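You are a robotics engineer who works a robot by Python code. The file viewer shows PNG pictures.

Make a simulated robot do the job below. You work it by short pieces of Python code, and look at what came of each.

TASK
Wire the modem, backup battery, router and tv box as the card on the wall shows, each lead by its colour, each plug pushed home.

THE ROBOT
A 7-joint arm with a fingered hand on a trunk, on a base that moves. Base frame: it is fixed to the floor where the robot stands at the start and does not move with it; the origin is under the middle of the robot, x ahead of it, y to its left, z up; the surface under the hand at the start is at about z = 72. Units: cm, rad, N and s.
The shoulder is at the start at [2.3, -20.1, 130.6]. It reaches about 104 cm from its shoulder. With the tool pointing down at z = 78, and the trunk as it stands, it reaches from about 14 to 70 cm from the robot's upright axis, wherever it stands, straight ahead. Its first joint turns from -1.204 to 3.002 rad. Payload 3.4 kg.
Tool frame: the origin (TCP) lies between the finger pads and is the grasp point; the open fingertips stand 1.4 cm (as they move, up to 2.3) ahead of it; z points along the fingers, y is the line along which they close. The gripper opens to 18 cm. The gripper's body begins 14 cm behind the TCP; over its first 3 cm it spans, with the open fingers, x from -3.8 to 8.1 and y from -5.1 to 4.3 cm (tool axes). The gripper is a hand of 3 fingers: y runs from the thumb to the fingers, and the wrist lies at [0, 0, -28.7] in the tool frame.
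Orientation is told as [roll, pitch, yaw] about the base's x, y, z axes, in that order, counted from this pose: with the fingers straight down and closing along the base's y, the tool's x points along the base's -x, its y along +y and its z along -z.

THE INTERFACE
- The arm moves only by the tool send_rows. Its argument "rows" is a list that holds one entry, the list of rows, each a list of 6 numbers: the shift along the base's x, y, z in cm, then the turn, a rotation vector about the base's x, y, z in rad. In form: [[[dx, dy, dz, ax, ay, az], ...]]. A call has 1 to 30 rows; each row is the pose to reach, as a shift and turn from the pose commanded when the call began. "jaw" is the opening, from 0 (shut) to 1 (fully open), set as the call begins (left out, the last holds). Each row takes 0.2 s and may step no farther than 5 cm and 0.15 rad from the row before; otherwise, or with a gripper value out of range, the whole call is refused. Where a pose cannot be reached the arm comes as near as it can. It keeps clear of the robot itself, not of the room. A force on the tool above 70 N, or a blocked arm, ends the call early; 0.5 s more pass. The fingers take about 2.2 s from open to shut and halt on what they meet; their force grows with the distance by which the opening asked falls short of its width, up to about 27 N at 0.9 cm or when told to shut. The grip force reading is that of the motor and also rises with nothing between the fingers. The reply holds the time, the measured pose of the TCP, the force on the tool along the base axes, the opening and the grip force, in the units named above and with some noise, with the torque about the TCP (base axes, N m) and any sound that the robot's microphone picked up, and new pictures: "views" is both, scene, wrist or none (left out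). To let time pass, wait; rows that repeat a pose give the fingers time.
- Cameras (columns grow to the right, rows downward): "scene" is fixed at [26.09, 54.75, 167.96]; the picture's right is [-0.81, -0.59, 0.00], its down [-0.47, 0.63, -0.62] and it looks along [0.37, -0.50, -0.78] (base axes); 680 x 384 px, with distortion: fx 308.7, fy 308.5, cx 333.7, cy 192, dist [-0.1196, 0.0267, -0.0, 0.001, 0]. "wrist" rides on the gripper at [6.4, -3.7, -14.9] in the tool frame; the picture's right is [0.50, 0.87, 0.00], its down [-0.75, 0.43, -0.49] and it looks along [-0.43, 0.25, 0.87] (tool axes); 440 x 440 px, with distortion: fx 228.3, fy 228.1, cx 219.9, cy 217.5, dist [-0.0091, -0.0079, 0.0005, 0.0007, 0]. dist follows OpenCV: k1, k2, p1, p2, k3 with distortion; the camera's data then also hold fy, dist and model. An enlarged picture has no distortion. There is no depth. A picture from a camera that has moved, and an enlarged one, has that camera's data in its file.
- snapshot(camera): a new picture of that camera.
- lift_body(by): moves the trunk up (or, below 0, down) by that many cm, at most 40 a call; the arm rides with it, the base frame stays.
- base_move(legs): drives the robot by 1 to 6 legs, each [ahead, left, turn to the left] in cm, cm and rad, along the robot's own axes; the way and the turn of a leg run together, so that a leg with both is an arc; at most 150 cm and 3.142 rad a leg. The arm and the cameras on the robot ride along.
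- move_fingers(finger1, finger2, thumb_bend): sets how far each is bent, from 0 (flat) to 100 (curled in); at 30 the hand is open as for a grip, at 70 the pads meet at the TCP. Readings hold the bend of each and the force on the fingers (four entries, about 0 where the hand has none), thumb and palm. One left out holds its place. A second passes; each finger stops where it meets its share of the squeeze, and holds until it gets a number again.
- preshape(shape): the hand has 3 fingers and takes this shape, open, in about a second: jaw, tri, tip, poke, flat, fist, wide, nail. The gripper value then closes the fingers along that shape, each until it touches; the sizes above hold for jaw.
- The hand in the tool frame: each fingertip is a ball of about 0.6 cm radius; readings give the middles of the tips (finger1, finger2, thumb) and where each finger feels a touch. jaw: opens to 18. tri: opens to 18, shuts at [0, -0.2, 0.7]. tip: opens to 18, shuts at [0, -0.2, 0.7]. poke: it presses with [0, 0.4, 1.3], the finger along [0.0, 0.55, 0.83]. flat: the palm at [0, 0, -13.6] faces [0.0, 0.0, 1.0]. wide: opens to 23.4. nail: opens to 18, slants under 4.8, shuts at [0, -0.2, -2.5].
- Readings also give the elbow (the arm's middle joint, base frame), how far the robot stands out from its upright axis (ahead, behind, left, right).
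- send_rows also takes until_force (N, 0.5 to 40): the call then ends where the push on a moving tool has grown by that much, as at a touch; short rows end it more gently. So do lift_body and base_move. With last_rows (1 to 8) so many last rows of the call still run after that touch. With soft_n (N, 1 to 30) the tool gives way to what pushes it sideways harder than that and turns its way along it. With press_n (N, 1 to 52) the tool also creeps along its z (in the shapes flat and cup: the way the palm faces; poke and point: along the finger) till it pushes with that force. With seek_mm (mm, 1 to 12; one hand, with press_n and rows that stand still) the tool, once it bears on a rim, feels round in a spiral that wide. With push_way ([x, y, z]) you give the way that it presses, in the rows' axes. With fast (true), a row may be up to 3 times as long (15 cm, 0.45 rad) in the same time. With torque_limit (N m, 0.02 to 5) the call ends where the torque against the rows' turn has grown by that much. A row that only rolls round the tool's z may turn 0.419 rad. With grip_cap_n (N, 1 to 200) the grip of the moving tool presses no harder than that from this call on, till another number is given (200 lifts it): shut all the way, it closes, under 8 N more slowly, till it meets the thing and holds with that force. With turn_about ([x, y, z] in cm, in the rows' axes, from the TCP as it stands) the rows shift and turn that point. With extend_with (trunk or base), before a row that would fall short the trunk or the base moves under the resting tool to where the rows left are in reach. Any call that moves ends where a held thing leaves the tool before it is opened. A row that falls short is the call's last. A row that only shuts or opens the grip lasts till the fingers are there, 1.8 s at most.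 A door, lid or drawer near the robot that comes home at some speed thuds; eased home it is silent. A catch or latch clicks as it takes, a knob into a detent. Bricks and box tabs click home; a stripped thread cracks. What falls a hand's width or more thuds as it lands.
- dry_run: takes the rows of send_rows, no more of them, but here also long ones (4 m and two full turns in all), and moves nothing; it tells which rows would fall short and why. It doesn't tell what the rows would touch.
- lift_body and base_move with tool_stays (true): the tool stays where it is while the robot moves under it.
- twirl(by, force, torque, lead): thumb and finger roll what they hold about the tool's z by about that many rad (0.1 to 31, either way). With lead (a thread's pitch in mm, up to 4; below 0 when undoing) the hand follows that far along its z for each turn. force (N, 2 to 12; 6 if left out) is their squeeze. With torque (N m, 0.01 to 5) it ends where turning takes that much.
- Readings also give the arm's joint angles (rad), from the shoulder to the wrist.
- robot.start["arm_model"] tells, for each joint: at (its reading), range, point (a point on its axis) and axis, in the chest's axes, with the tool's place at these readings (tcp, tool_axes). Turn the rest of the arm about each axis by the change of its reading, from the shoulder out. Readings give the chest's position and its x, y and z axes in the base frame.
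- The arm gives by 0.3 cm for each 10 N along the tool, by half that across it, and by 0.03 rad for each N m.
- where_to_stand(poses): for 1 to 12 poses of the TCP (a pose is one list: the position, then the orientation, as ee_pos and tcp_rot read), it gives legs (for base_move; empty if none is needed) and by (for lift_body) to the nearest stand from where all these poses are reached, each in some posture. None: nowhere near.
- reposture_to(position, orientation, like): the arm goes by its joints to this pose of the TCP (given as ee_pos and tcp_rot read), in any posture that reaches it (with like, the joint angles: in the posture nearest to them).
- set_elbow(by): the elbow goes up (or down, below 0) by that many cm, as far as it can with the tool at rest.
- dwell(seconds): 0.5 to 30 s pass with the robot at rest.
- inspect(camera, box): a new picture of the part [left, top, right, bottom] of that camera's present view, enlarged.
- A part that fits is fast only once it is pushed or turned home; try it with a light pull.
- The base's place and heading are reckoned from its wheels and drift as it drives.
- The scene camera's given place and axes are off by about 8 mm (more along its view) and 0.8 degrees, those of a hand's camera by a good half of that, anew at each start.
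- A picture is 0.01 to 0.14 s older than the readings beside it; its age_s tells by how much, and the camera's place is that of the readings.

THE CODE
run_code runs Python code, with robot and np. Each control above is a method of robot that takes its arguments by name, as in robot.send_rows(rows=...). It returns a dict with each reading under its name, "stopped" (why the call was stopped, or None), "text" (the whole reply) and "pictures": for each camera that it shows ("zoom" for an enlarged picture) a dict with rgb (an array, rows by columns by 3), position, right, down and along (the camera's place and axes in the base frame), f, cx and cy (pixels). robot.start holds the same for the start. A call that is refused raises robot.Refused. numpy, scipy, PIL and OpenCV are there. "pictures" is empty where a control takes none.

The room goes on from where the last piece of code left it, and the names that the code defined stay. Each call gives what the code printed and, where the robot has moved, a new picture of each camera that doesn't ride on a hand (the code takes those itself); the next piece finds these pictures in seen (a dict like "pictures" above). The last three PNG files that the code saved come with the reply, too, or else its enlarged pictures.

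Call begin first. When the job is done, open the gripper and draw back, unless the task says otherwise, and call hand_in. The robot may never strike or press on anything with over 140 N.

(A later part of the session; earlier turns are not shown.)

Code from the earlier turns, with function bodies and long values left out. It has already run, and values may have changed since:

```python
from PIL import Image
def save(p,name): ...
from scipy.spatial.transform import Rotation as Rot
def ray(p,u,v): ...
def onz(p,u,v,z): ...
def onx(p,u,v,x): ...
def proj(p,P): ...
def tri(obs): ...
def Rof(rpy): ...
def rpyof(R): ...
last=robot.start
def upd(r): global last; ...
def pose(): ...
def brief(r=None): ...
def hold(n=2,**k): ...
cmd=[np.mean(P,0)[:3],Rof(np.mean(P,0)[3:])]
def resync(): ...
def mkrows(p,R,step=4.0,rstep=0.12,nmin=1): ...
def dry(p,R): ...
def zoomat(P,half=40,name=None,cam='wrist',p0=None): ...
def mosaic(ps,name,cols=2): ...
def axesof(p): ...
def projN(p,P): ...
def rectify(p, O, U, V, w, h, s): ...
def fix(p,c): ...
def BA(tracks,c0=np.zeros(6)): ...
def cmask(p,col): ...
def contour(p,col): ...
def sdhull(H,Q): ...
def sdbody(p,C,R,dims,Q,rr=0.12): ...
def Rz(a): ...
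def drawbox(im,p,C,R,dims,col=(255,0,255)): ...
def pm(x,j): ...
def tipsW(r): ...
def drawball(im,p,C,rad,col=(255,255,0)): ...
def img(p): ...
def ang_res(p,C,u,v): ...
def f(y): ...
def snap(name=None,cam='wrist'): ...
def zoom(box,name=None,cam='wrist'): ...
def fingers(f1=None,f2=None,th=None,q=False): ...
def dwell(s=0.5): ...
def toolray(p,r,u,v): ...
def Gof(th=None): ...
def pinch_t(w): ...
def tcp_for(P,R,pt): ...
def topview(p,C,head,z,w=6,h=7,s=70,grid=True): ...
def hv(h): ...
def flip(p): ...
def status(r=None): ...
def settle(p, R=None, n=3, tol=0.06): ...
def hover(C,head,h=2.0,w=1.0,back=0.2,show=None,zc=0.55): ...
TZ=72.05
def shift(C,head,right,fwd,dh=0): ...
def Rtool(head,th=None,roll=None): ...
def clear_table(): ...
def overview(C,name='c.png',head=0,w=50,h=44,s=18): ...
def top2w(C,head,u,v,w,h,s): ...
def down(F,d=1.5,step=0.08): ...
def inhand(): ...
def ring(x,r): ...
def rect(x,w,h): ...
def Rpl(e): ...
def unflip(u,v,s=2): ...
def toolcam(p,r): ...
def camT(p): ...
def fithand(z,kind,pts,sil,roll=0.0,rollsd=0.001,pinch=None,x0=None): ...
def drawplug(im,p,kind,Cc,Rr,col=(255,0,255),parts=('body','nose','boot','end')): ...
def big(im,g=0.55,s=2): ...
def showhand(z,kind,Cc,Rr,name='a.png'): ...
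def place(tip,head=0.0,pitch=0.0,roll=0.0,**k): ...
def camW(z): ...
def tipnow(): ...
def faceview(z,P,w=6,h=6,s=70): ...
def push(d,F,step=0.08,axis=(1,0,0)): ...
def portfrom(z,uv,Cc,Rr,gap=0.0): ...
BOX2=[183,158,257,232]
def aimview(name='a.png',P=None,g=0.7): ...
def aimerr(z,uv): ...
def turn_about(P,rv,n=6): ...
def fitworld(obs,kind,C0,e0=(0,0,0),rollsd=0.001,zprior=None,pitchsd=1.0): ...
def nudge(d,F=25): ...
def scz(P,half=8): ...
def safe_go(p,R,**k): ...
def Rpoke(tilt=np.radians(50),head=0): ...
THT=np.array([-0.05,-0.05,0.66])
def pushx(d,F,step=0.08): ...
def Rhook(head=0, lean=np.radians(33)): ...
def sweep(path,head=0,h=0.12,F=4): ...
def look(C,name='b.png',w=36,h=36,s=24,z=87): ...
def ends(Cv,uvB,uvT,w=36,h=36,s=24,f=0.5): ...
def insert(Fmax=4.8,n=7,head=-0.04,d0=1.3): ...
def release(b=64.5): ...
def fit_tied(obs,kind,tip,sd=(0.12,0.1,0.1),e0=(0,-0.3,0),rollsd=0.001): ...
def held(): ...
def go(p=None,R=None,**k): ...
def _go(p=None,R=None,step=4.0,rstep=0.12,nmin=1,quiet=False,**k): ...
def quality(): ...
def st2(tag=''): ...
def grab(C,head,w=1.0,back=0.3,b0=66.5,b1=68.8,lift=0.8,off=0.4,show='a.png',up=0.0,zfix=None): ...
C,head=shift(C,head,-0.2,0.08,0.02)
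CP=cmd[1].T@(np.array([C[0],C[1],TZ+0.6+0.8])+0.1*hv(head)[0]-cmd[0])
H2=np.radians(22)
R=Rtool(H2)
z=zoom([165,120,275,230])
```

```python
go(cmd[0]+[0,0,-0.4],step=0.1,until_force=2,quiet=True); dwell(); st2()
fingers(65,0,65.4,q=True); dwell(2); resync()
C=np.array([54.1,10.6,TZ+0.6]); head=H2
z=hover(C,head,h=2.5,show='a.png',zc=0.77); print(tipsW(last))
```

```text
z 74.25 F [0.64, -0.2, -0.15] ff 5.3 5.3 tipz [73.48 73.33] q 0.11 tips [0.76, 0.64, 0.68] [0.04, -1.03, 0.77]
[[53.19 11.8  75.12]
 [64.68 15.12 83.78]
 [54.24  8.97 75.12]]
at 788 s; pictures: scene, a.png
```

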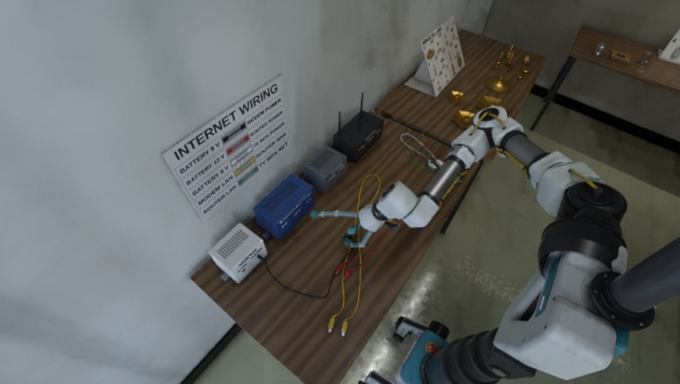

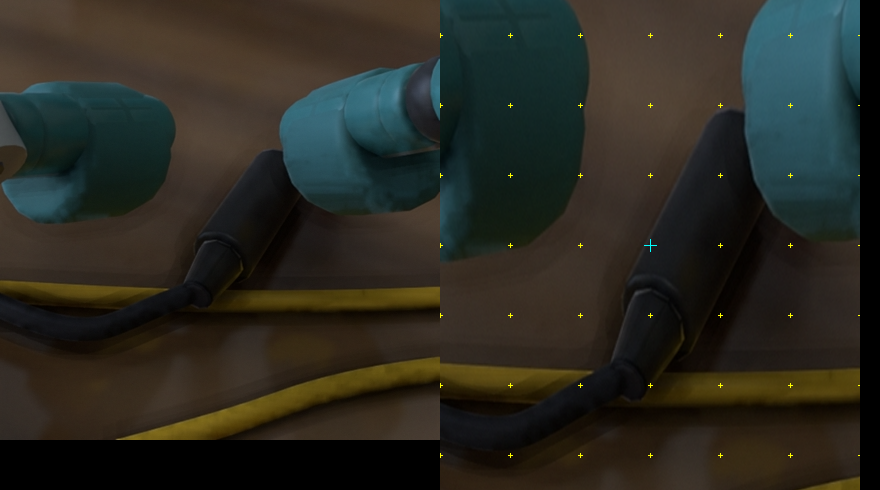

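```python
C,head=shift(C,head,0.82,0.2,-0.49)
z=hover(C,head,h=2.5,show='a.png',zc=0.65); print(C,head)
```

```text
[54.59  9.91 72.65] -0.10602756456124751
at 790 s; pictures: scene, a.png
```

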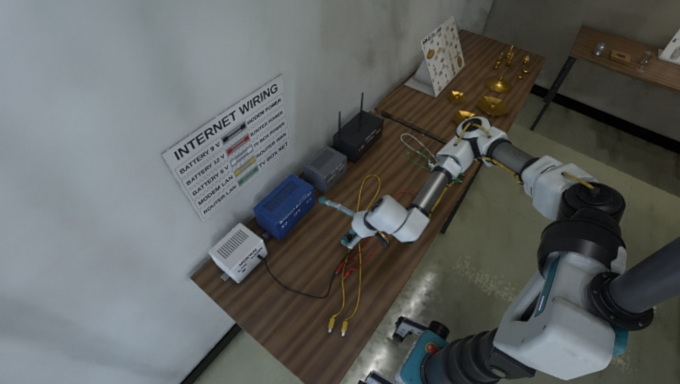

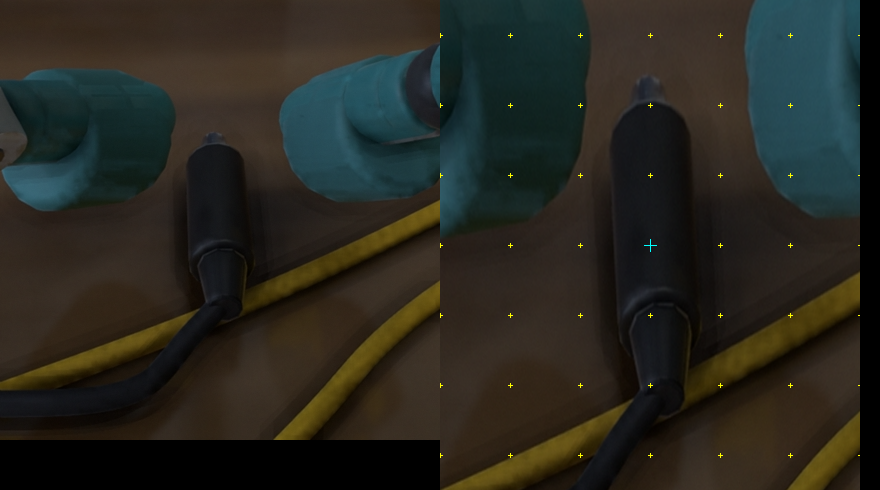

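```python
C,head=shift(C,head,0.05,0.05,0.04)
grab(C,head,back=0.15,b1=69.0)
z1=inhand(); Image.fromarray(big(z1['rgb'])).save('b.png')
```

```text
touch z 73.86 F [-1.13, -0.24, 4.1] ff 2.2 3.5 tipz [72.82 72.81] q 0.8 tips [1.41, 0.82, 0.73] [-0.02, -1.54, 0.82]
STOP stopped in row 1: the held thing left the tool; the commanded pose is now the measured one
free z 74.03 F [-0.26, 0.31, 0.01] ff 0.0 0.0 tipz [72.98 72.94] q None tips [1.48, 0.82, 0.71] [-0.01, -1.54, 0.86]
shut z 74.08 F [0.21, -0.44, 2.28] ff 6.4 6.9 tipz [73.31 73.25] q 0.43 tips [0.59, 0.51, 0.72] [0.0, -0.78, 0.74]
lift z 74.85 F [0.0, 0.09, -0.03] ff 6.5 6.2 tipz [74.1  74.02] q 0.55 tips [0.68, 0.49, 0.65] [0.0, -0.78, 0.74]
at 811 s; pictures: scene, a.png, b.png
```

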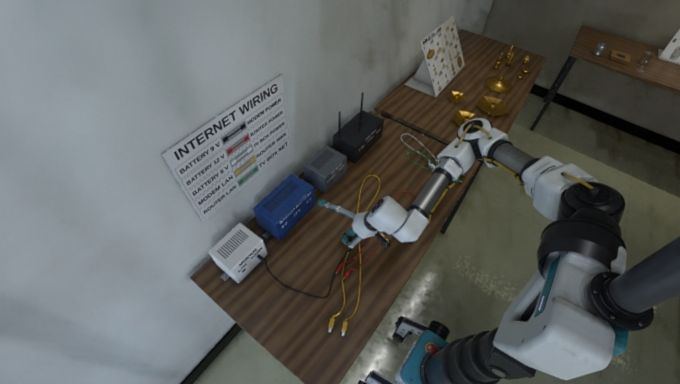

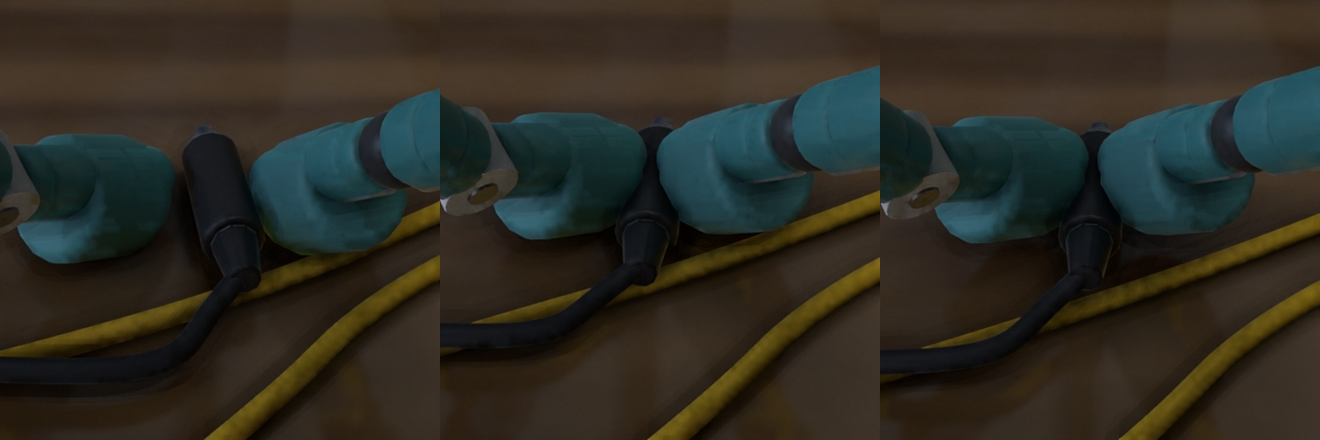

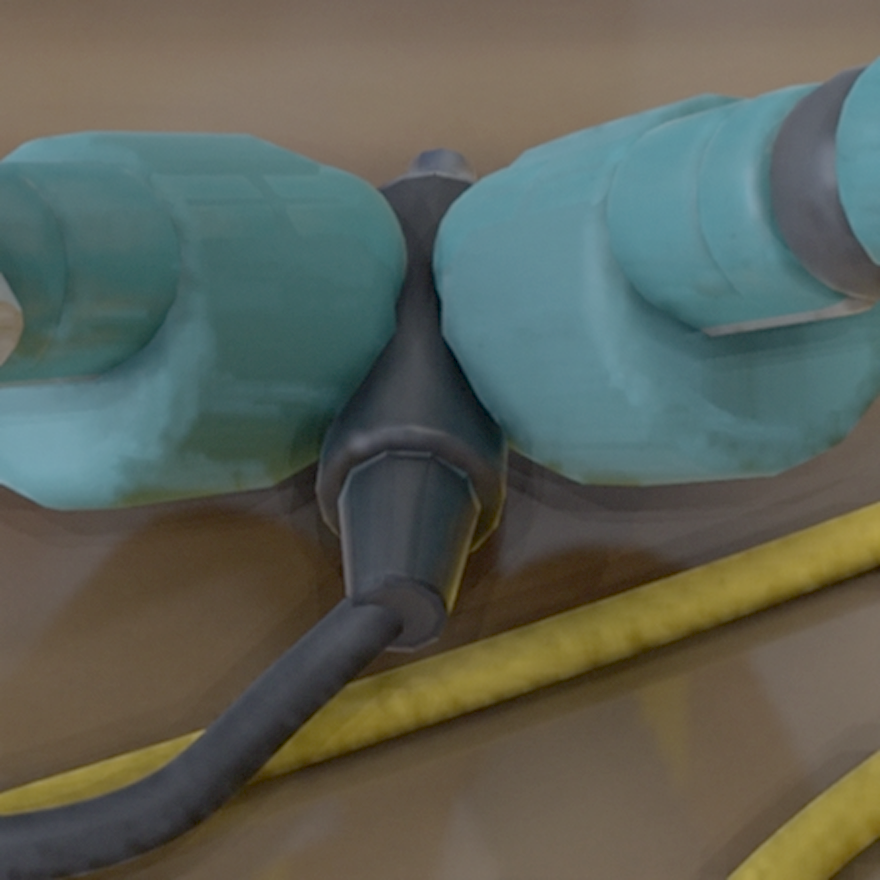

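```python
def touching(): return last['mean force'][2]>0.8 or max(last['finger forces'])>0.35
def tryshut(b0=66.5,b1=68.9,off=0.4):
    fingers(b0,None,b0+off,q=True); dwell()
    for i in range(10):
        if not touching(): break
        go(cmd[0]+[0,0,0.1],quiet=True); dwell()
    for i in range(30):
        go(cmd[0]-[0,0,0.05],quiet=True); dwell()
        if touching(): break
    st2('touch')
    for i in range(12):
        go(cmd[0]+[0,0,0.025],quiet=True); dwell()
        if not touching(): break
    st2('free %d'%i)
    fingers(b1,None,b1+off,q=True); dwell(); st2('shut')
    q=quality(); return q is not None and q<0.25 and abs(last['mean force'][2])<1.3
go(cmd[0]+[0,0,-0.7],step=0.1,until_force=2,quiet=True)
fingers(65.5,None,65.9,q=True); dwell(); ims=[flip(zoom([165,130,275,240]))]
ok=tryshut(); print(ok); ims.append(flip(zoom([165,130,275,240])))
mosaic(ims,'a.png')
```

```text
touch z 73.8 F [-0.25, -0.13, 1.41] ff 0.3 1.7 tipz [72.83 72.86] q 0.88 tips [1.3, 0.79, 0.69] [0.03, -1.51, 0.68]
STOP stopped in row 1: the held thing left the tool; the commanded pose is now the measured one
free 5 z 73.83 F [-0.42, -0.22, 0.22] ff 0.0 0.1 tipz [72.84 72.89] q None tips [1.26, 0.78, 0.73] [-0.07, -1.48, 0.73]
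shut z 73.85 F [-0.2, 0.35, 0.31] ff 7.2 7.1 tipz [72.93 72.84] q 0.08 tips [0.99, 0.7, 0.76] [0.02, -0.92, 0.9]
True
at 833 s; pictures: scene, a.png
```

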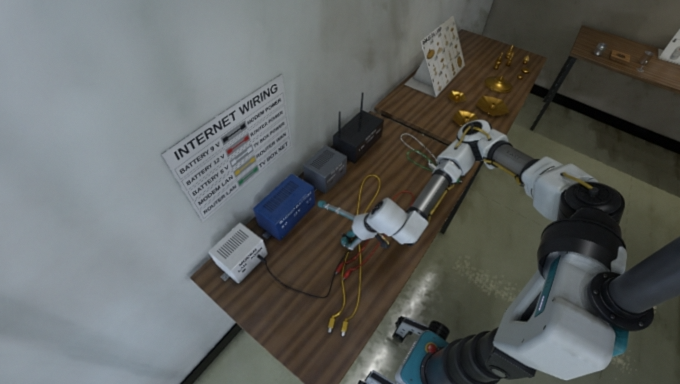

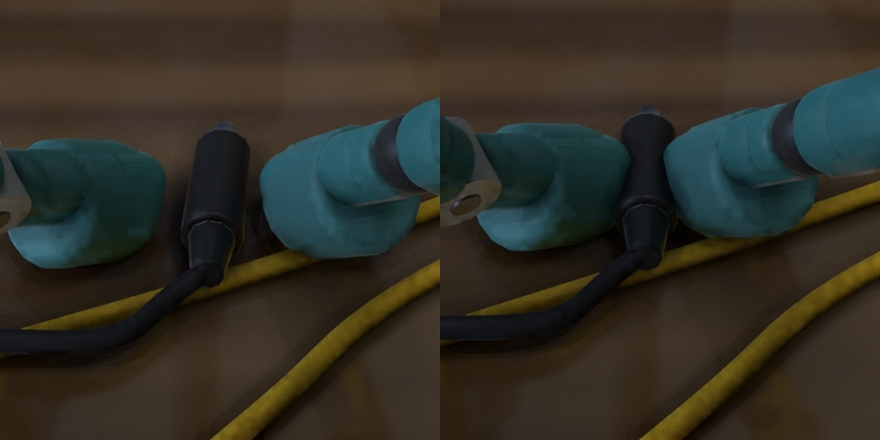

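```python
go(cmd[0]+[0,0,1.5],step=0.3,quiet=True); dwell(1); st2()
R=Rtool(0); go(tcp_for([58,17,76],R,pinch_t(1)),R,step=0.5,rstep=0.05,quiet=True); dwell(); st2()
z1=zoom(BOX2); Image.fromarray(big(z1['rgb'])).save('b.png')
```

```text
z 75.3 F [0.08, -0.02, -0.13] ff 6.8 7.0 tipz [74.38 74.29] q 0.12 tips [0.99, 0.7, 0.76] [0.02, -0.92, 0.9]
 z 76.87 F [0.07, 0.17, -0.25] ff 6.9 7.0 tipz [75.95 75.86] q 0.13 tips [0.99, 0.7, 0.76] [0.02, -0.92, 0.9]
at 840 s; pictures: scene, b.png
```

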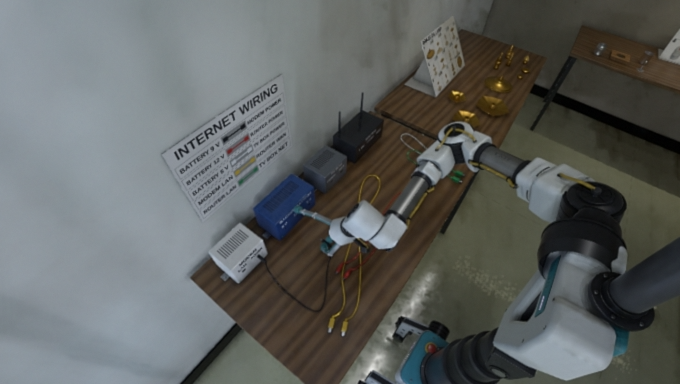

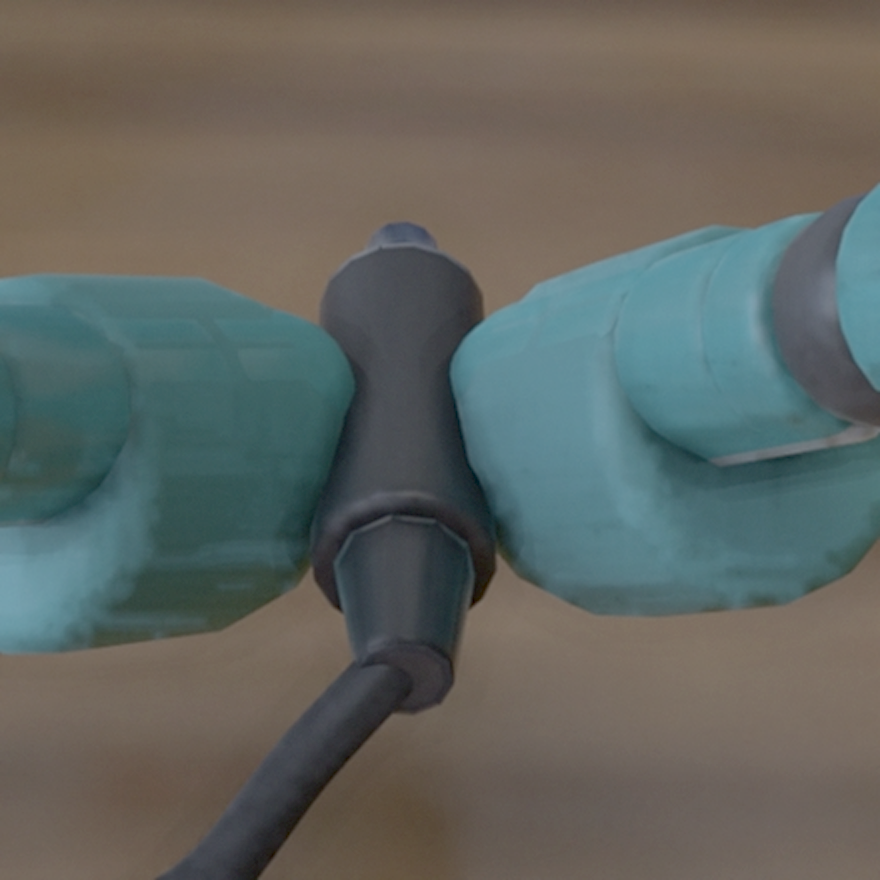

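```python
HC,HR=fithand(z1,'barrel',[((-2.3,0,0),(406,676)),((-1.4,0,0),(404,570))],[('body',(402,246)),('body',(312,560)),('body',(496,560)),('body',(321,300)),('body',(483,300)),('nose',(402,222)),('nose',(368,245)),('nose',(437,245))])
PORT=np.array([72.45,21.41,76.75])
place([62,20.5,77.3],step=0.7); place(PORT+[-1.3,0,0.1],step=0.7); place(PORT+[-0.9,0,-0.85],step=0.4); dwell()
push(1.6,2.2); st2()
zB=zoom(BOX2); Image.fromarray(big(zB['rgb'],0.6)).save('a.png')
```

```text
in hand: offset [ 0.16 -0.12  0.01] roll,pitch,yaw [-0.0, 0.034, 0.009] res [0.3, 0.8, -0.1, -0.9, 0.6, -0.3, -0.4, 0.5, 0.3, -0.2, -0.8, -0.4, 0.8, -0.1, -0.0] sd [0.13, 0.008, 0.104, 0.001, 0.011, 0.005]
push: stopped in row 16: the force on the tool changed by as much  heard None None tip [72.72 21.41 75.9 ] F [-1.74, 0.15, 0.28] ff [6.9, 0.0, 0.0, 0.0, 7.2, 0.0]
 z 76.86 F [-1.74, 0.15, 0.28] ff 6.9 7.2 tipz [75.86 75.84] q 0.05 tips [1.01, 0.6, 0.83] [0.02, -0.92, 0.9]
at 850 s; pictures: scene, a.png
```

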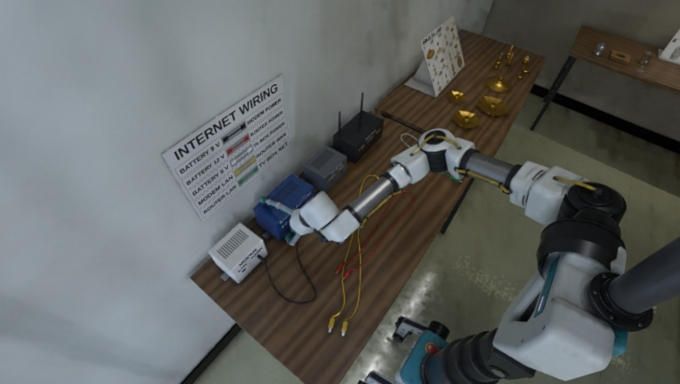

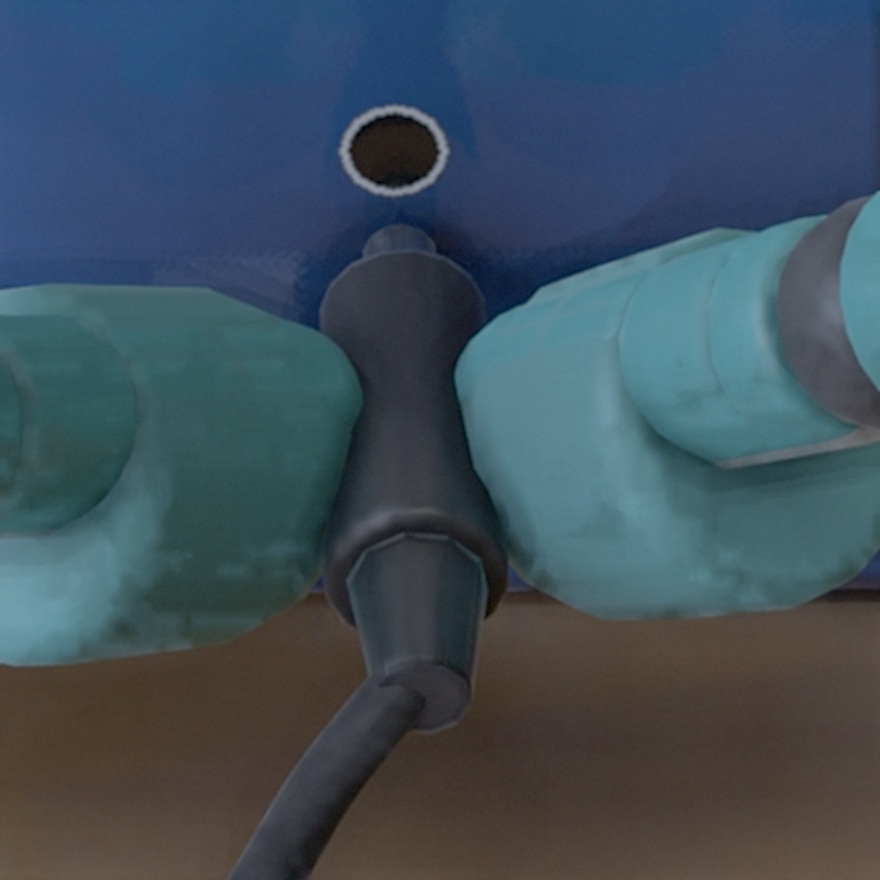

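```python
HC,HR=fithand(zB,'barrel',[((-2.3,0,0),(424,694)),((-1.4,0,0),(416,588))],[('body',(402,251)),('body',(324,578)),('body',(508,578)),('body',(321,305)),('body',(484,300)),('nose',(399,225)),('nose',(363,252)),('nose',(436,250))])
PORT=portfrom(zB,(394,151),HC,HR)
go(cmd[0]+[-0.8,0,0],step=0.2,quiet=True)
place(PORT+[-1.1,0,0],head=-0.05,nmin=4); dwell(); st2()
zD=aimview()
```

```text
in hand: offset [ 0.06 -0.03 -0.01] roll,pitch,yaw [-0.0, 0.008, 0.035] res [0.5, 0.2, -0.3, -0.2, 0.6, -0.4, -0.7, 0.5, 0.5, -0.6, -0.4, -0.3, 0.2, 0.0, -0.0] sd [0.128, 0.008, 0.103, 0.001, 0.012, 0.004]
nose tip [72.6  21.43 75.97] port [72.6  21.46 76.72] diff [0.   0.03 0.74]
 z 77.82 F [0.31, 0.05, -0.26] ff 6.9 6.9 tipz [76.82 76.8 ] q 0.07 tips [1.01, 0.6, 0.83] [0.02, -0.92, 0.9]
at 853 s; pictures: scene, a.png
```

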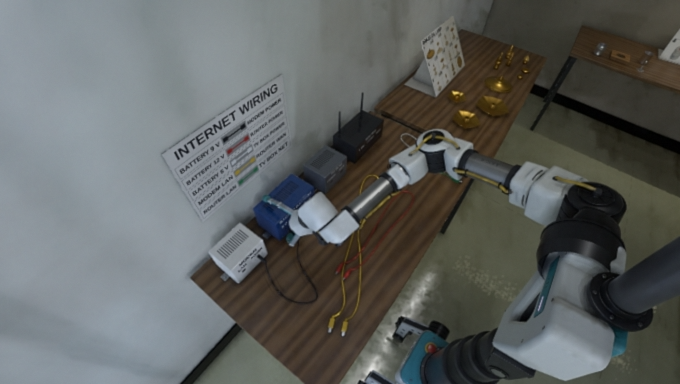

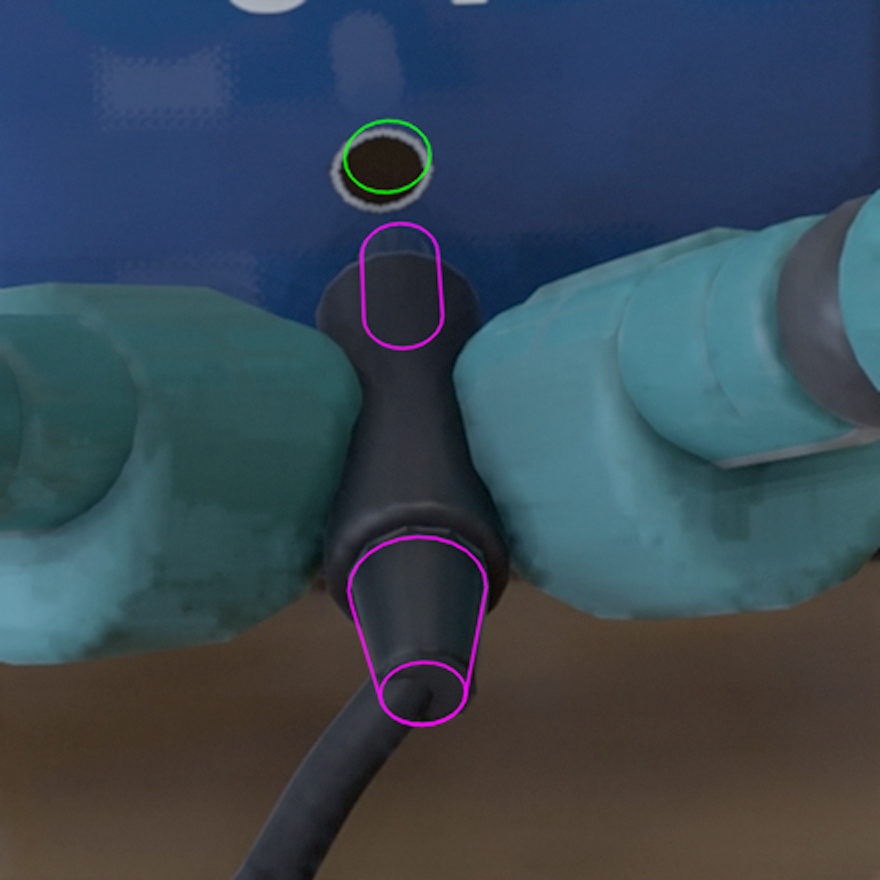

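```python
PORT=aimerr(zD,(382,170))
def insert(Fmax=7.5,n=9,head=-0.05,d0=1.3,qmax=0.27,box=None):
    box=box or BOX2
    place(PORT+[-0.5,0,0],head=head,nmin=4)
    push(d0,3.0); ims=[big(zoom(box)['rgb'],0.6,1)]; Fb=0
    for i in range(n):
        F=np.array(last['mean force'])
        if F[0]<-Fmax: break
        h=nudge([0.12,np.clip(F[1]*0.03,-0.04,0.04),0]); ims.append(big(zoom(box)['rgb'],0.6,1)); q=quality(); print('   q',q)
        if h or q is None or (qmax and q>qmax): break
    print('tip',tipnow()-PORT); mosaic(ims[-6:],'a.png',3)
insert()
```

```text
port [72.6 21.5 76.6] minus tip [ 1.1   0.04 -0.12]
push: stopped in row 13: the force on the tool changed by as much  heard None None tip [72.81 21.5  76.6 ] F [-1.32, -0.01, 0.51] ff [6.7, 0.1, 0.0, 0.0, 7.3, 0.0]
cmd [70.65 21.58 77.67] ee [70.56, 21.63, 77.49] F [-2.73, -0.65, 0.55] ff 6.6 7.4 heard None touch [[0.89, 0.24, 0.84], [0.2, -0.69, 0.83]]
   q 0.05
cmd [70.77 21.56 77.67] ee [70.47, 21.44, 77.6] F [-4.1, -0.35, -0.08] ff 6.7 7.4 heard None touch [[0.85, 0.23, 0.93], [0.23, -0.71, 0.85]]
   q 0.05
cmd [70.89 21.55 77.67] ee [70.64, 21.6, 77.61] F [-4.69, -0.41, 0.37] ff 6.6 7.5 heard None touch [[0.87, 0.06, 0.91], [0.16, -0.68, 0.9]]
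   q 0.06
cmd [71.01 21.54 77.67] ee [70.71, 21.54, 77.65] F [-6.03, -0.53, 0.45] ff 7.0 7.2 heard None touch [[0.8, 0.02, 0.86], [0.29, -0.7, 0.96]]
   q 0.08
cmd [71.13 21.52 77.67] ee [70.85, 21.37, 77.62] F [-7.29, -0.17, 1.28] ff 7.4 7.7 heard None touch [[1.0, 0.02, 0.96], [0.29, -0.77, 0.92]]
   q 0.13
cmd [71.25 21.52 77.67] ee [70.9, 21.36, 77.62] F [-7.61, -0.26, 1.28] ff 7.6 7.7 heard None touch [[1.07, -0.03, 0.84], [0.35, -0.8, 0.82]]
   q 0.06
tip [ 0.93 -0.06  0.  ]
at 866 s; pictures: scene, a.png
```

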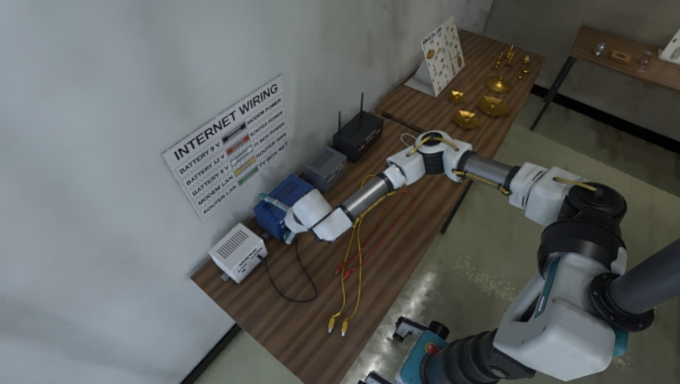

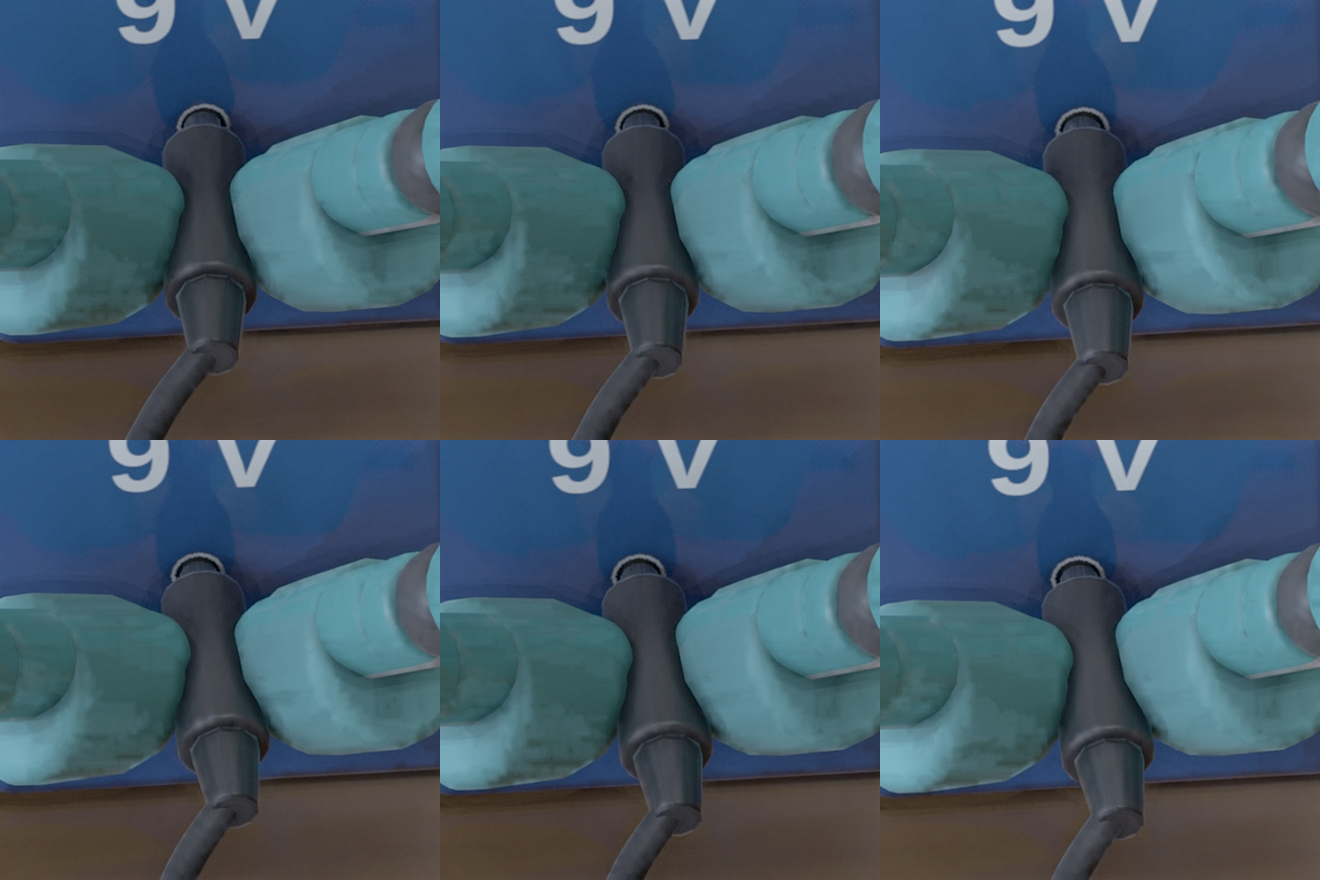

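```python
def more(n=5,dx=0.1,Fmax=12,qmax=0.27,box=None):
    ims=[]
    for i in range(n):
        F=np.array(last['mean force'])
        if F[0]<-Fmax: break
        h=nudge([dx,np.clip(F[1]*0.03,-0.04,0.04),0]); ims.append(big(zoom(box or BOX2)['rgb'],0.6,1)); q=quality(); print('   q',q)
        if h or q is None or (qmax and q>qmax): break
    mosaic(ims[-6:],'a.png',3)
more(4)
```

```text
cmd [71.35 21.51 77.67] ee [70.87, 21.56, 77.69] F [-8.22, -0.37, 1.99] ff 7.5 8.0 heard None touch [[1.15, -0.14, 0.92], [0.34, -0.77, 1.01]]
   q 0.16
cmd [71.45 21.5  77.67] ee [70.95, 21.43, 77.73] F [-8.58, -0.76, 2.19] ff 7.4 8.3 heard None touch [[1.1, -0.05, 0.9], [0.14, -0.91, 1.05]]
   q 0.13
cmd [71.55 21.48 77.67] ee [71.07, 21.48, 77.73] F [-9.5, -0.67, 1.79] ff 7.6 8.0 heard None touch [[1.18, -0.21, 0.97], [0.32, -0.89, 0.98]]
   q 0.19
cmd [71.65 21.45 77.67] ee [71.22, 21.54, 77.71] F [-9.55, -0.37, 2.87] ff 7.7 7.8 heard None touch [[1.21, -0.25, 0.94], [0.23, -0.95, 0.92]]
   q 0.12
at 872 s; pictures: scene, a.png
```

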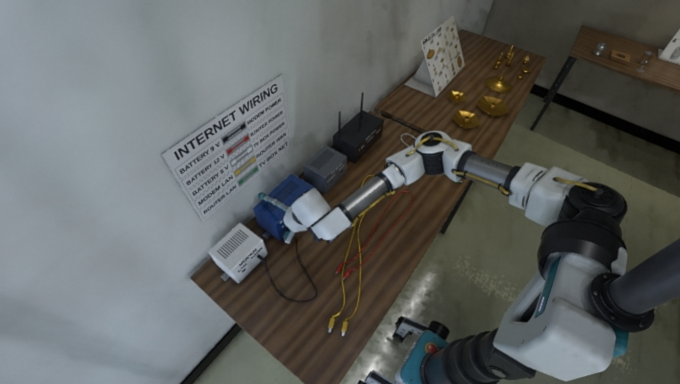

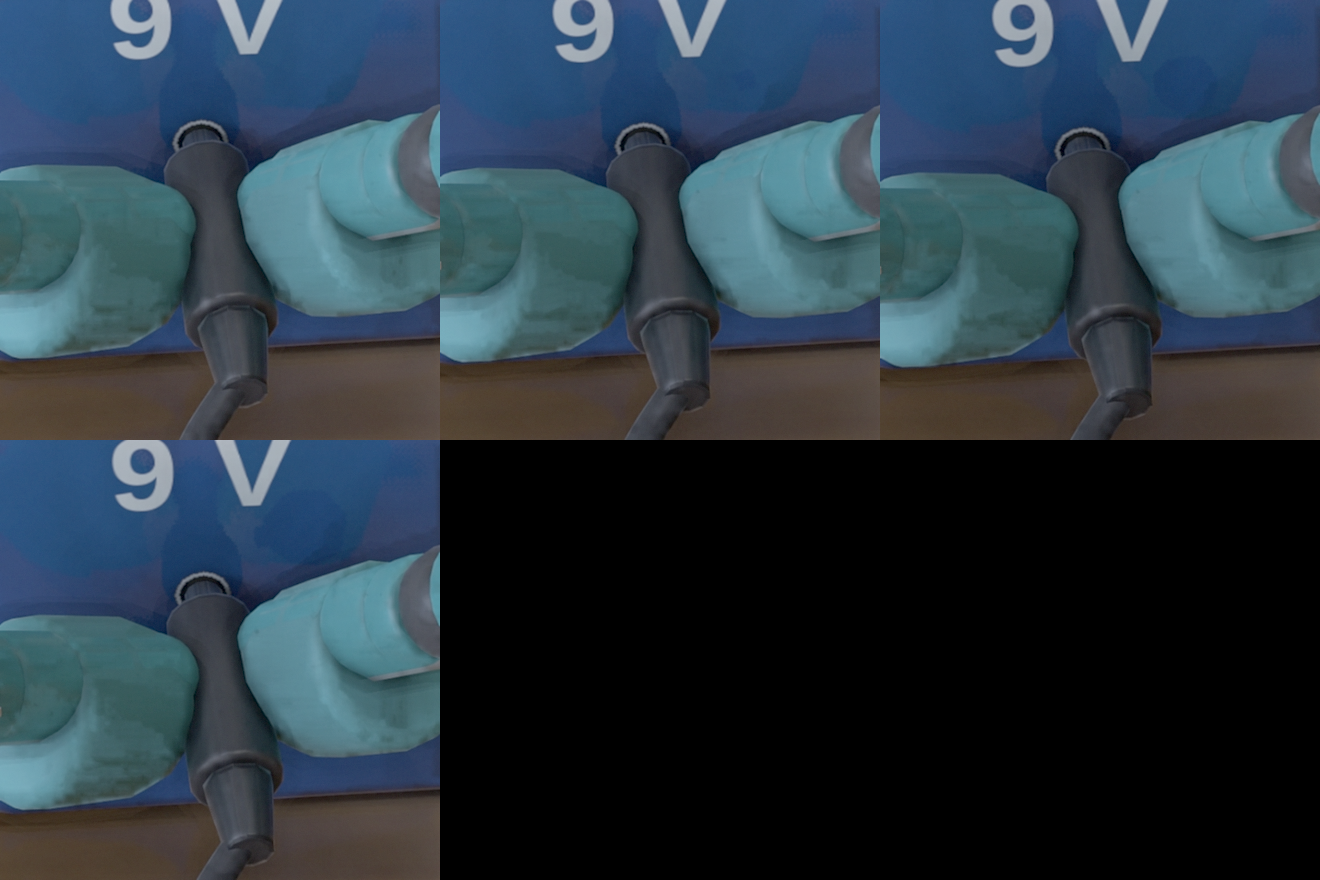

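```python
ims=[]
for i in range(5):
    F=np.array(last['mean force'])
    if F[2]<0.4 and i>0: break
    h=nudge([0,0.03,0.12]); ims.append(big(zoom(BOX2)['rgb'],0.6,1)); q=quality(); print('   q',q)
    if h or q is None or q>0.3: break
mosaic(ims,'a.png',3)
```

```text
cmd [71.65 21.48 77.79] ee [71.26, 21.49, 77.73] F [-7.34, -0.41, 1.84] ff 6.2 6.2 heard None touch [[1.12, -0.23, 0.88], [0.27, -0.8, 1.1]]
   q 0.22
cmd [71.65 21.51 77.91] ee [71.48, 21.52, 77.92] F [-5.32, -0.1, 1.1] ff 6.4 6.0 heard None touch [[1.24, -0.16, 1.12], [0.25, -0.75, 1.22]]
   q 0.45
at 874 s; pictures: scene, a.png
```

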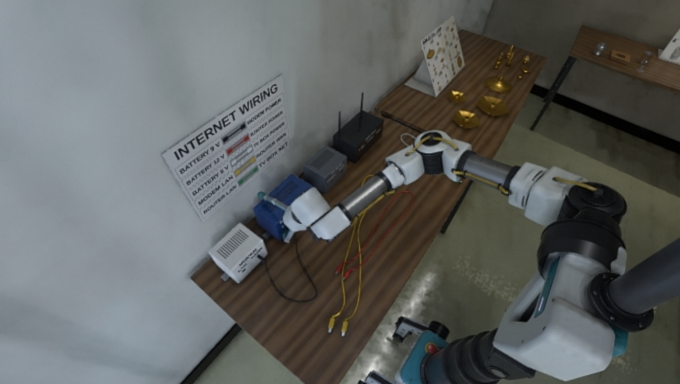

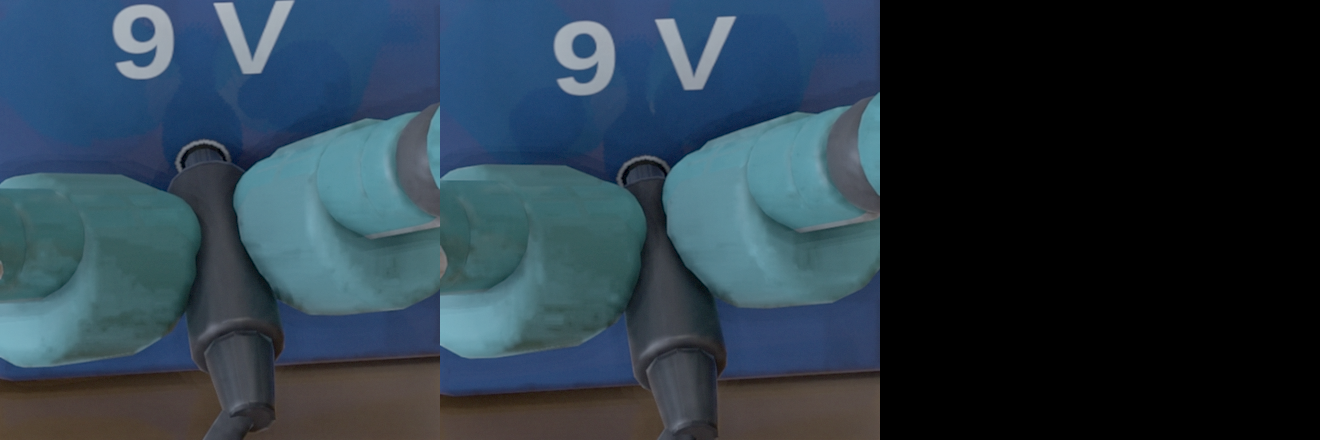

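```python
nudge([-0.25,0,0.1])
def release(b=64.5):
    fingers(b,None,b+0.4,q=True); dwell(); resync()
    z1=zoom([165,140,275,250])
    go(cmd[0]+[-0.5,0,2.5],step=0.5,quiet=True); dwell(); resync()
    return z1
def twoviews(dy=1):
    go(cmd[0]+[-4,0,1.5],step=1,quiet=True)
    fingers(57,0,57,q=True)
    R=Rtool(-0.85*dy,np.radians(45),0); safe_go(tcp_for([65.5,PORT[1]+4.5*dy,80.5],R,pinch_t(1)),R,step=1.5,quiet=True); dwell()
    z3=zoomat(PORT+[-2,0,-0.7],37)
    R=Rtool(0,np.radians(50),0); safe_go(tcp_for([64,PORT[1],79.5],R,pinch_t(1)),R,step=1.5,quiet=True); dwell()
    z4=zoomat(PORT+[-2,0,-0.7],37)
    mosaic([big(z3['rgb'],0.6),big(z4['rgb'],0.6)],'a.png'); return z3,z4
z1=release(); Image.fromarray(big(z1['rgb'],0.6,1)).save('b.png')
z3,z4=twoviews()
```

```text
cmd [71.4  21.51 78.01] ee [71.43, 21.53, 77.93] F [-1.99, -0.67, -0.59] ff 6.0 5.6 heard None touch [[1.18, -0.24, 1.21], [0.35, -0.73, 1.25]]
at 887 s; pictures: scene, b.png, a.png
```

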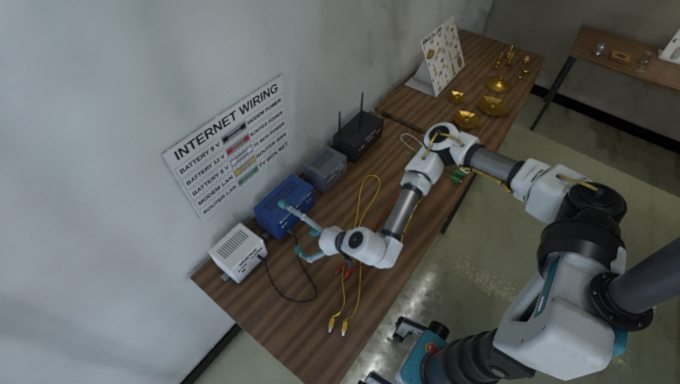

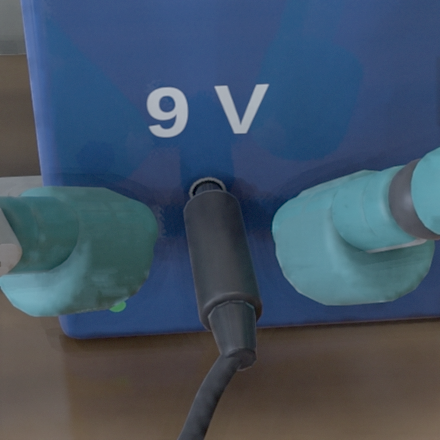

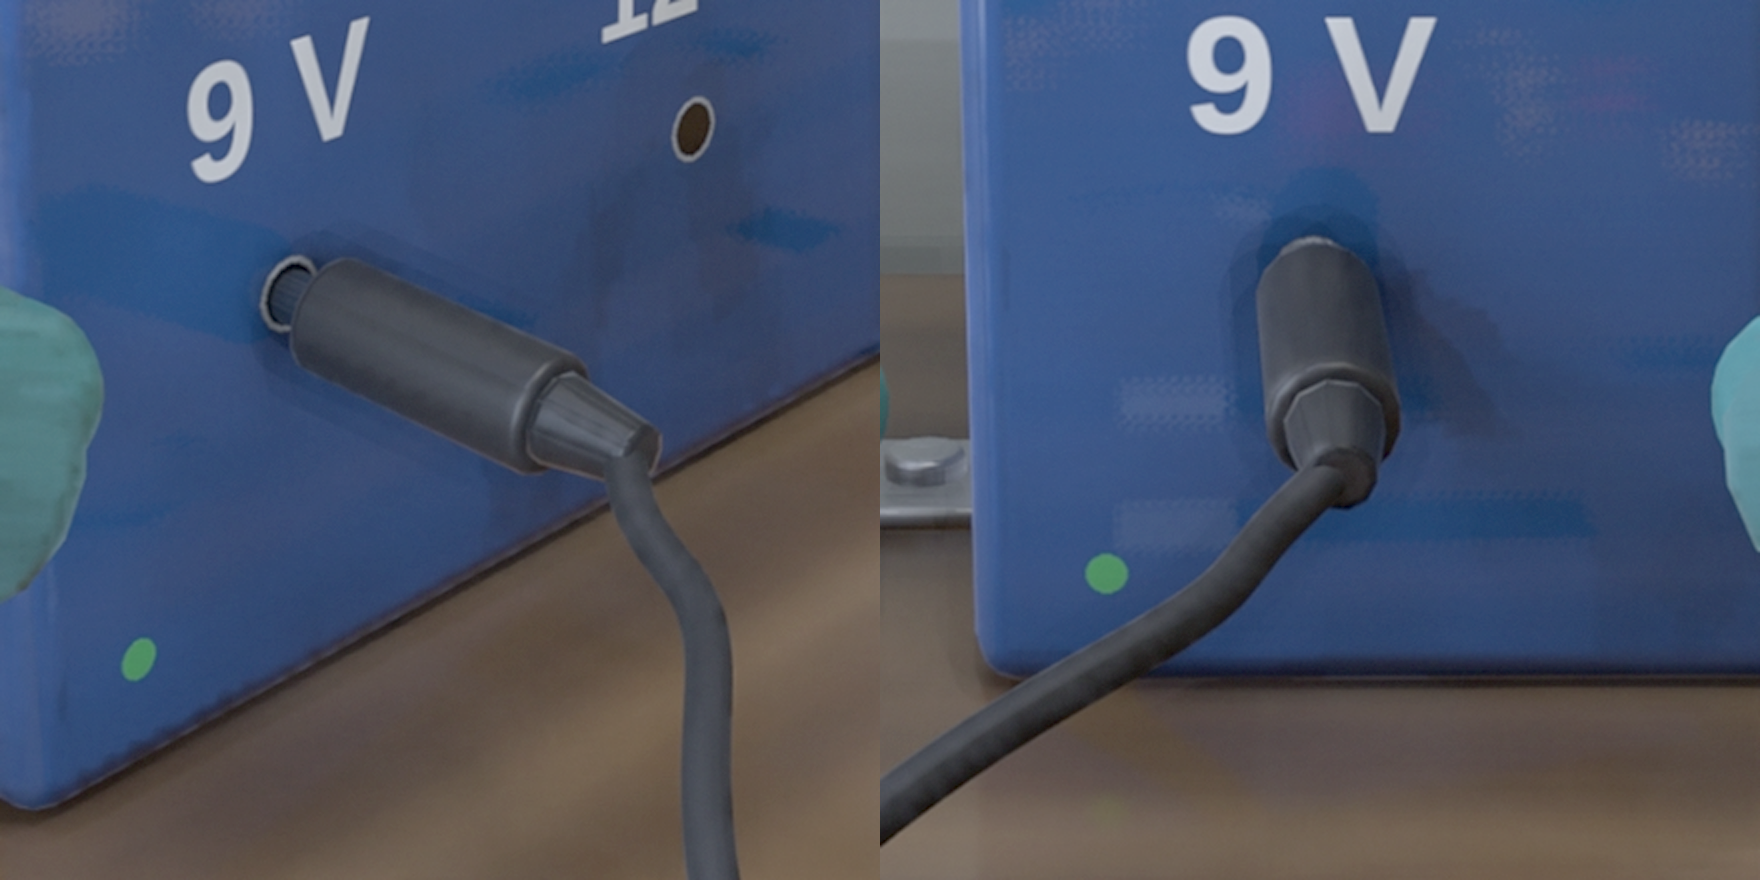

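```python
def triv(a3,a4): 
    X,e=tri([(z3,*unflip(*a3)),(z4,*unflip(*a4))]); print(X,e); return X
E=triv((641,455),(466,477)); triv((550,413),(452,418))
def to_poke(E):
    go(cmd[0]+[-2,0,4],step=1.5,quiet=True)
    upd(robot.preshape(shape='poke')); dwell(1.5); resync()
    R=Rpoke()
    if safe_go(E+[-6,0,5]-R@THT,R,step=1.5,quiet=True) is None: return
    go(E+[-2.6,0,0.7]-R@THT,R,step=0.7,quiet=True); dwell()
    zQ=zoomat(E,37); im=img(zQ); drawball(im,zQ,E,0.25); drawball(im,zQ,tipsW(last)[2],0.6); Image.fromarray(big(im,0.7)).save('a.png'); return zQ
zQ=to_poke(E); print(tipsW(last)[2],last['joint angles'])
```

```text
[68.27 21.22 76.35] [0.02 0.02]
[69.24 21.33 76.51] [0.02 0.02]
[65.77 21.25 77.16] [1.072, 0.447, -1.728, 1.854, 0.065, -1.391, 1.698]
at 895 s; pictures: scene, a.png
```

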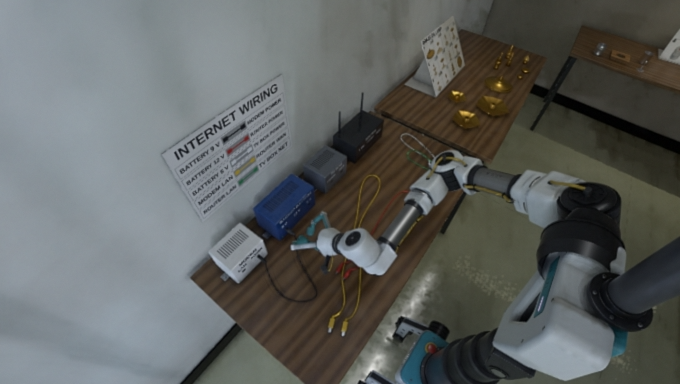

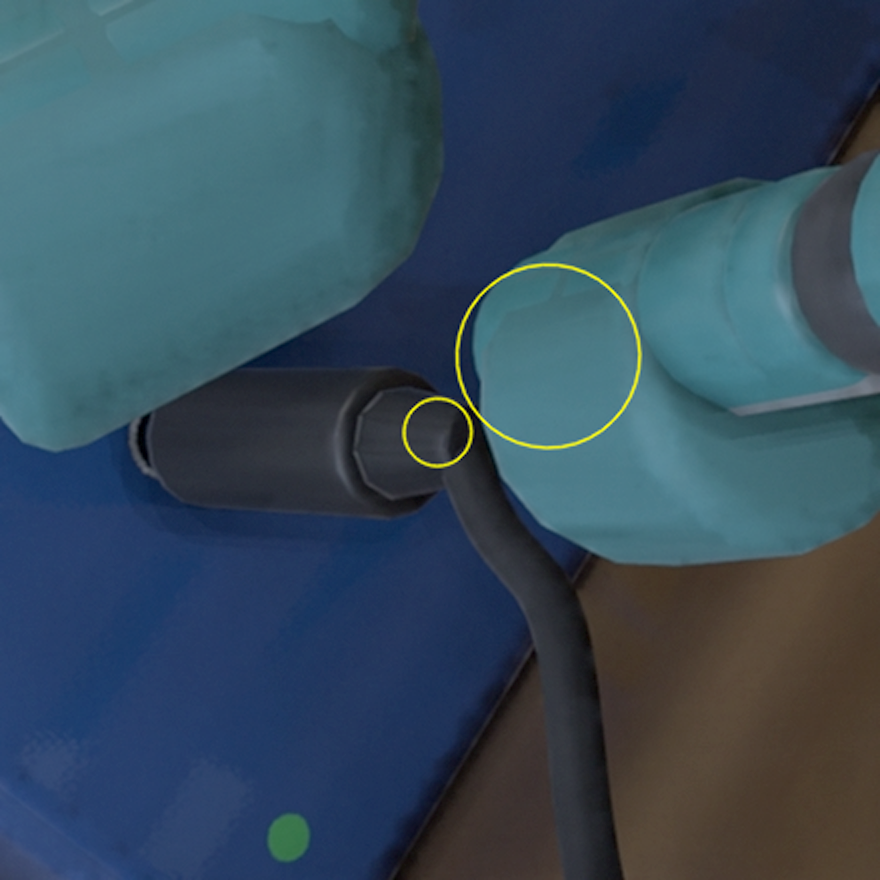

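```python
def poke_home(E,d_lat,Fend=14.5,n=14,dx=0.16,sc=True):
    R=Rpoke()
    go(E+[-1.6,0,-0.03]-R@THT,R,step=0.3,quiet=True,until_force=3); dwell()
    pushx(1.8,2.5); ss=[scz(PORT+[-1,0,0])]; rest=np.array(d_lat,float); x0=last['ee_pos'][0]
    for i in range(n):
        s=np.clip(rest,-0.1,0.1); rest=rest-s
        h=nudge([dx,s[0],s[1]],F=20); ss.append(scz(PORT+[-1,0,0]))
        t=last.get('touch')
        if last['mean force'][0]<-Fend or not t or t[2] is None or (h and 'stopped' in h): break
    print('went',last['ee_pos'][0]-x0)
    go(cmd[0]+[-2.5,0,0],step=0.4,quiet=True); dwell(); resync(); ss.append(scz(PORT+[-1,0,0]))
    k=np.linspace(0,len(ss)-1,min(8,len(ss))).round().astype(int)
    mosaic([ss[i] for i in k],'a.png',4)
E2=onx(zQ,*unflip(457,438),68.27); print(E2)
poke_home(E2,(0.15,0.3))
```

```text
[68.27 21.15 76.19]
push: stopped in row 15: the force on the tool changed b heard None None ee [67.09, 21.19, 76.65] F [-2.7, 0.0, 0.2] [-2.32, 0.14, -0.39] ff [0.0, 0.0, 0.0, 0.0, 0.2, 0.1] touch None tips [-0.02, 0.04, 0.71]
cmd [67.25 21.29 76.75] ee [67.17, 21.32, 76.7] F [-4.6, -0.05, -0.14] ff 0.1 1.0 heard None touch [None, [0.05, 0.41, 1.07]]
cmd [67.41 21.34 76.85] ee [67.14, 21.45, 76.91] F [-6.66, -0.03, -0.7] ff 0.0 1.7 heard None touch [None, [0.0, 0.46, 1.05]]
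cmd [67.57 21.34 76.95] ee [67.16, 21.47, 76.98] F [-7.85, 0.5, -0.71] ff 0.0 2.5 heard None touch [None, [-0.01, 0.29, 1.03]]
cmd [67.73 21.34 76.95] ee [67.34, 21.51, 76.96] F [-10.06, 0.39, -0.57] ff 0.0 3.7 heard None touch [None, [-0.03, 0.29, 1.04]]
cmd [67.89 21.34 76.95] ee [67.68, 21.52, 76.95] F [-7.8, 0.35, 0.01] ff 0.1 2.2 heard snap touch [None, [0.0, 0.43, 1.07]]
cmd [68.05 21.34 76.95] ee [67.61, 21.45, 77.08] F [-8.15, 0.23, 0.11] ff 0.1 2.5 heard None touch [None, [0.0, 0.35, 1.08]]
cmd [68.21 21.34 76.95] ee [67.66, 21.49, 77.08] F [-9.68, 0.53, -0.25] ff 0.1 3.5 heard None touch [None, [0.05, 0.33, 1.1]]
cmd [68.37 21.34 76.95] ee [67.68, 21.59, 76.99] F [-13.59, -0.17, 1.55] ff 0.1 6.3 heard None touch [None, [-0.01, 0.21, 1.09]]
cmd [68.53 21.34 76.95] ee [67.74, 21.61, 76.94] F [-16.3, -0.2, 0.59] ff 0.0 7.2 heard None touch [None, [0.02, 0.2, 0.94]]
went 0.6499999999999915
at 918 s; pictures: scene, a.png
```

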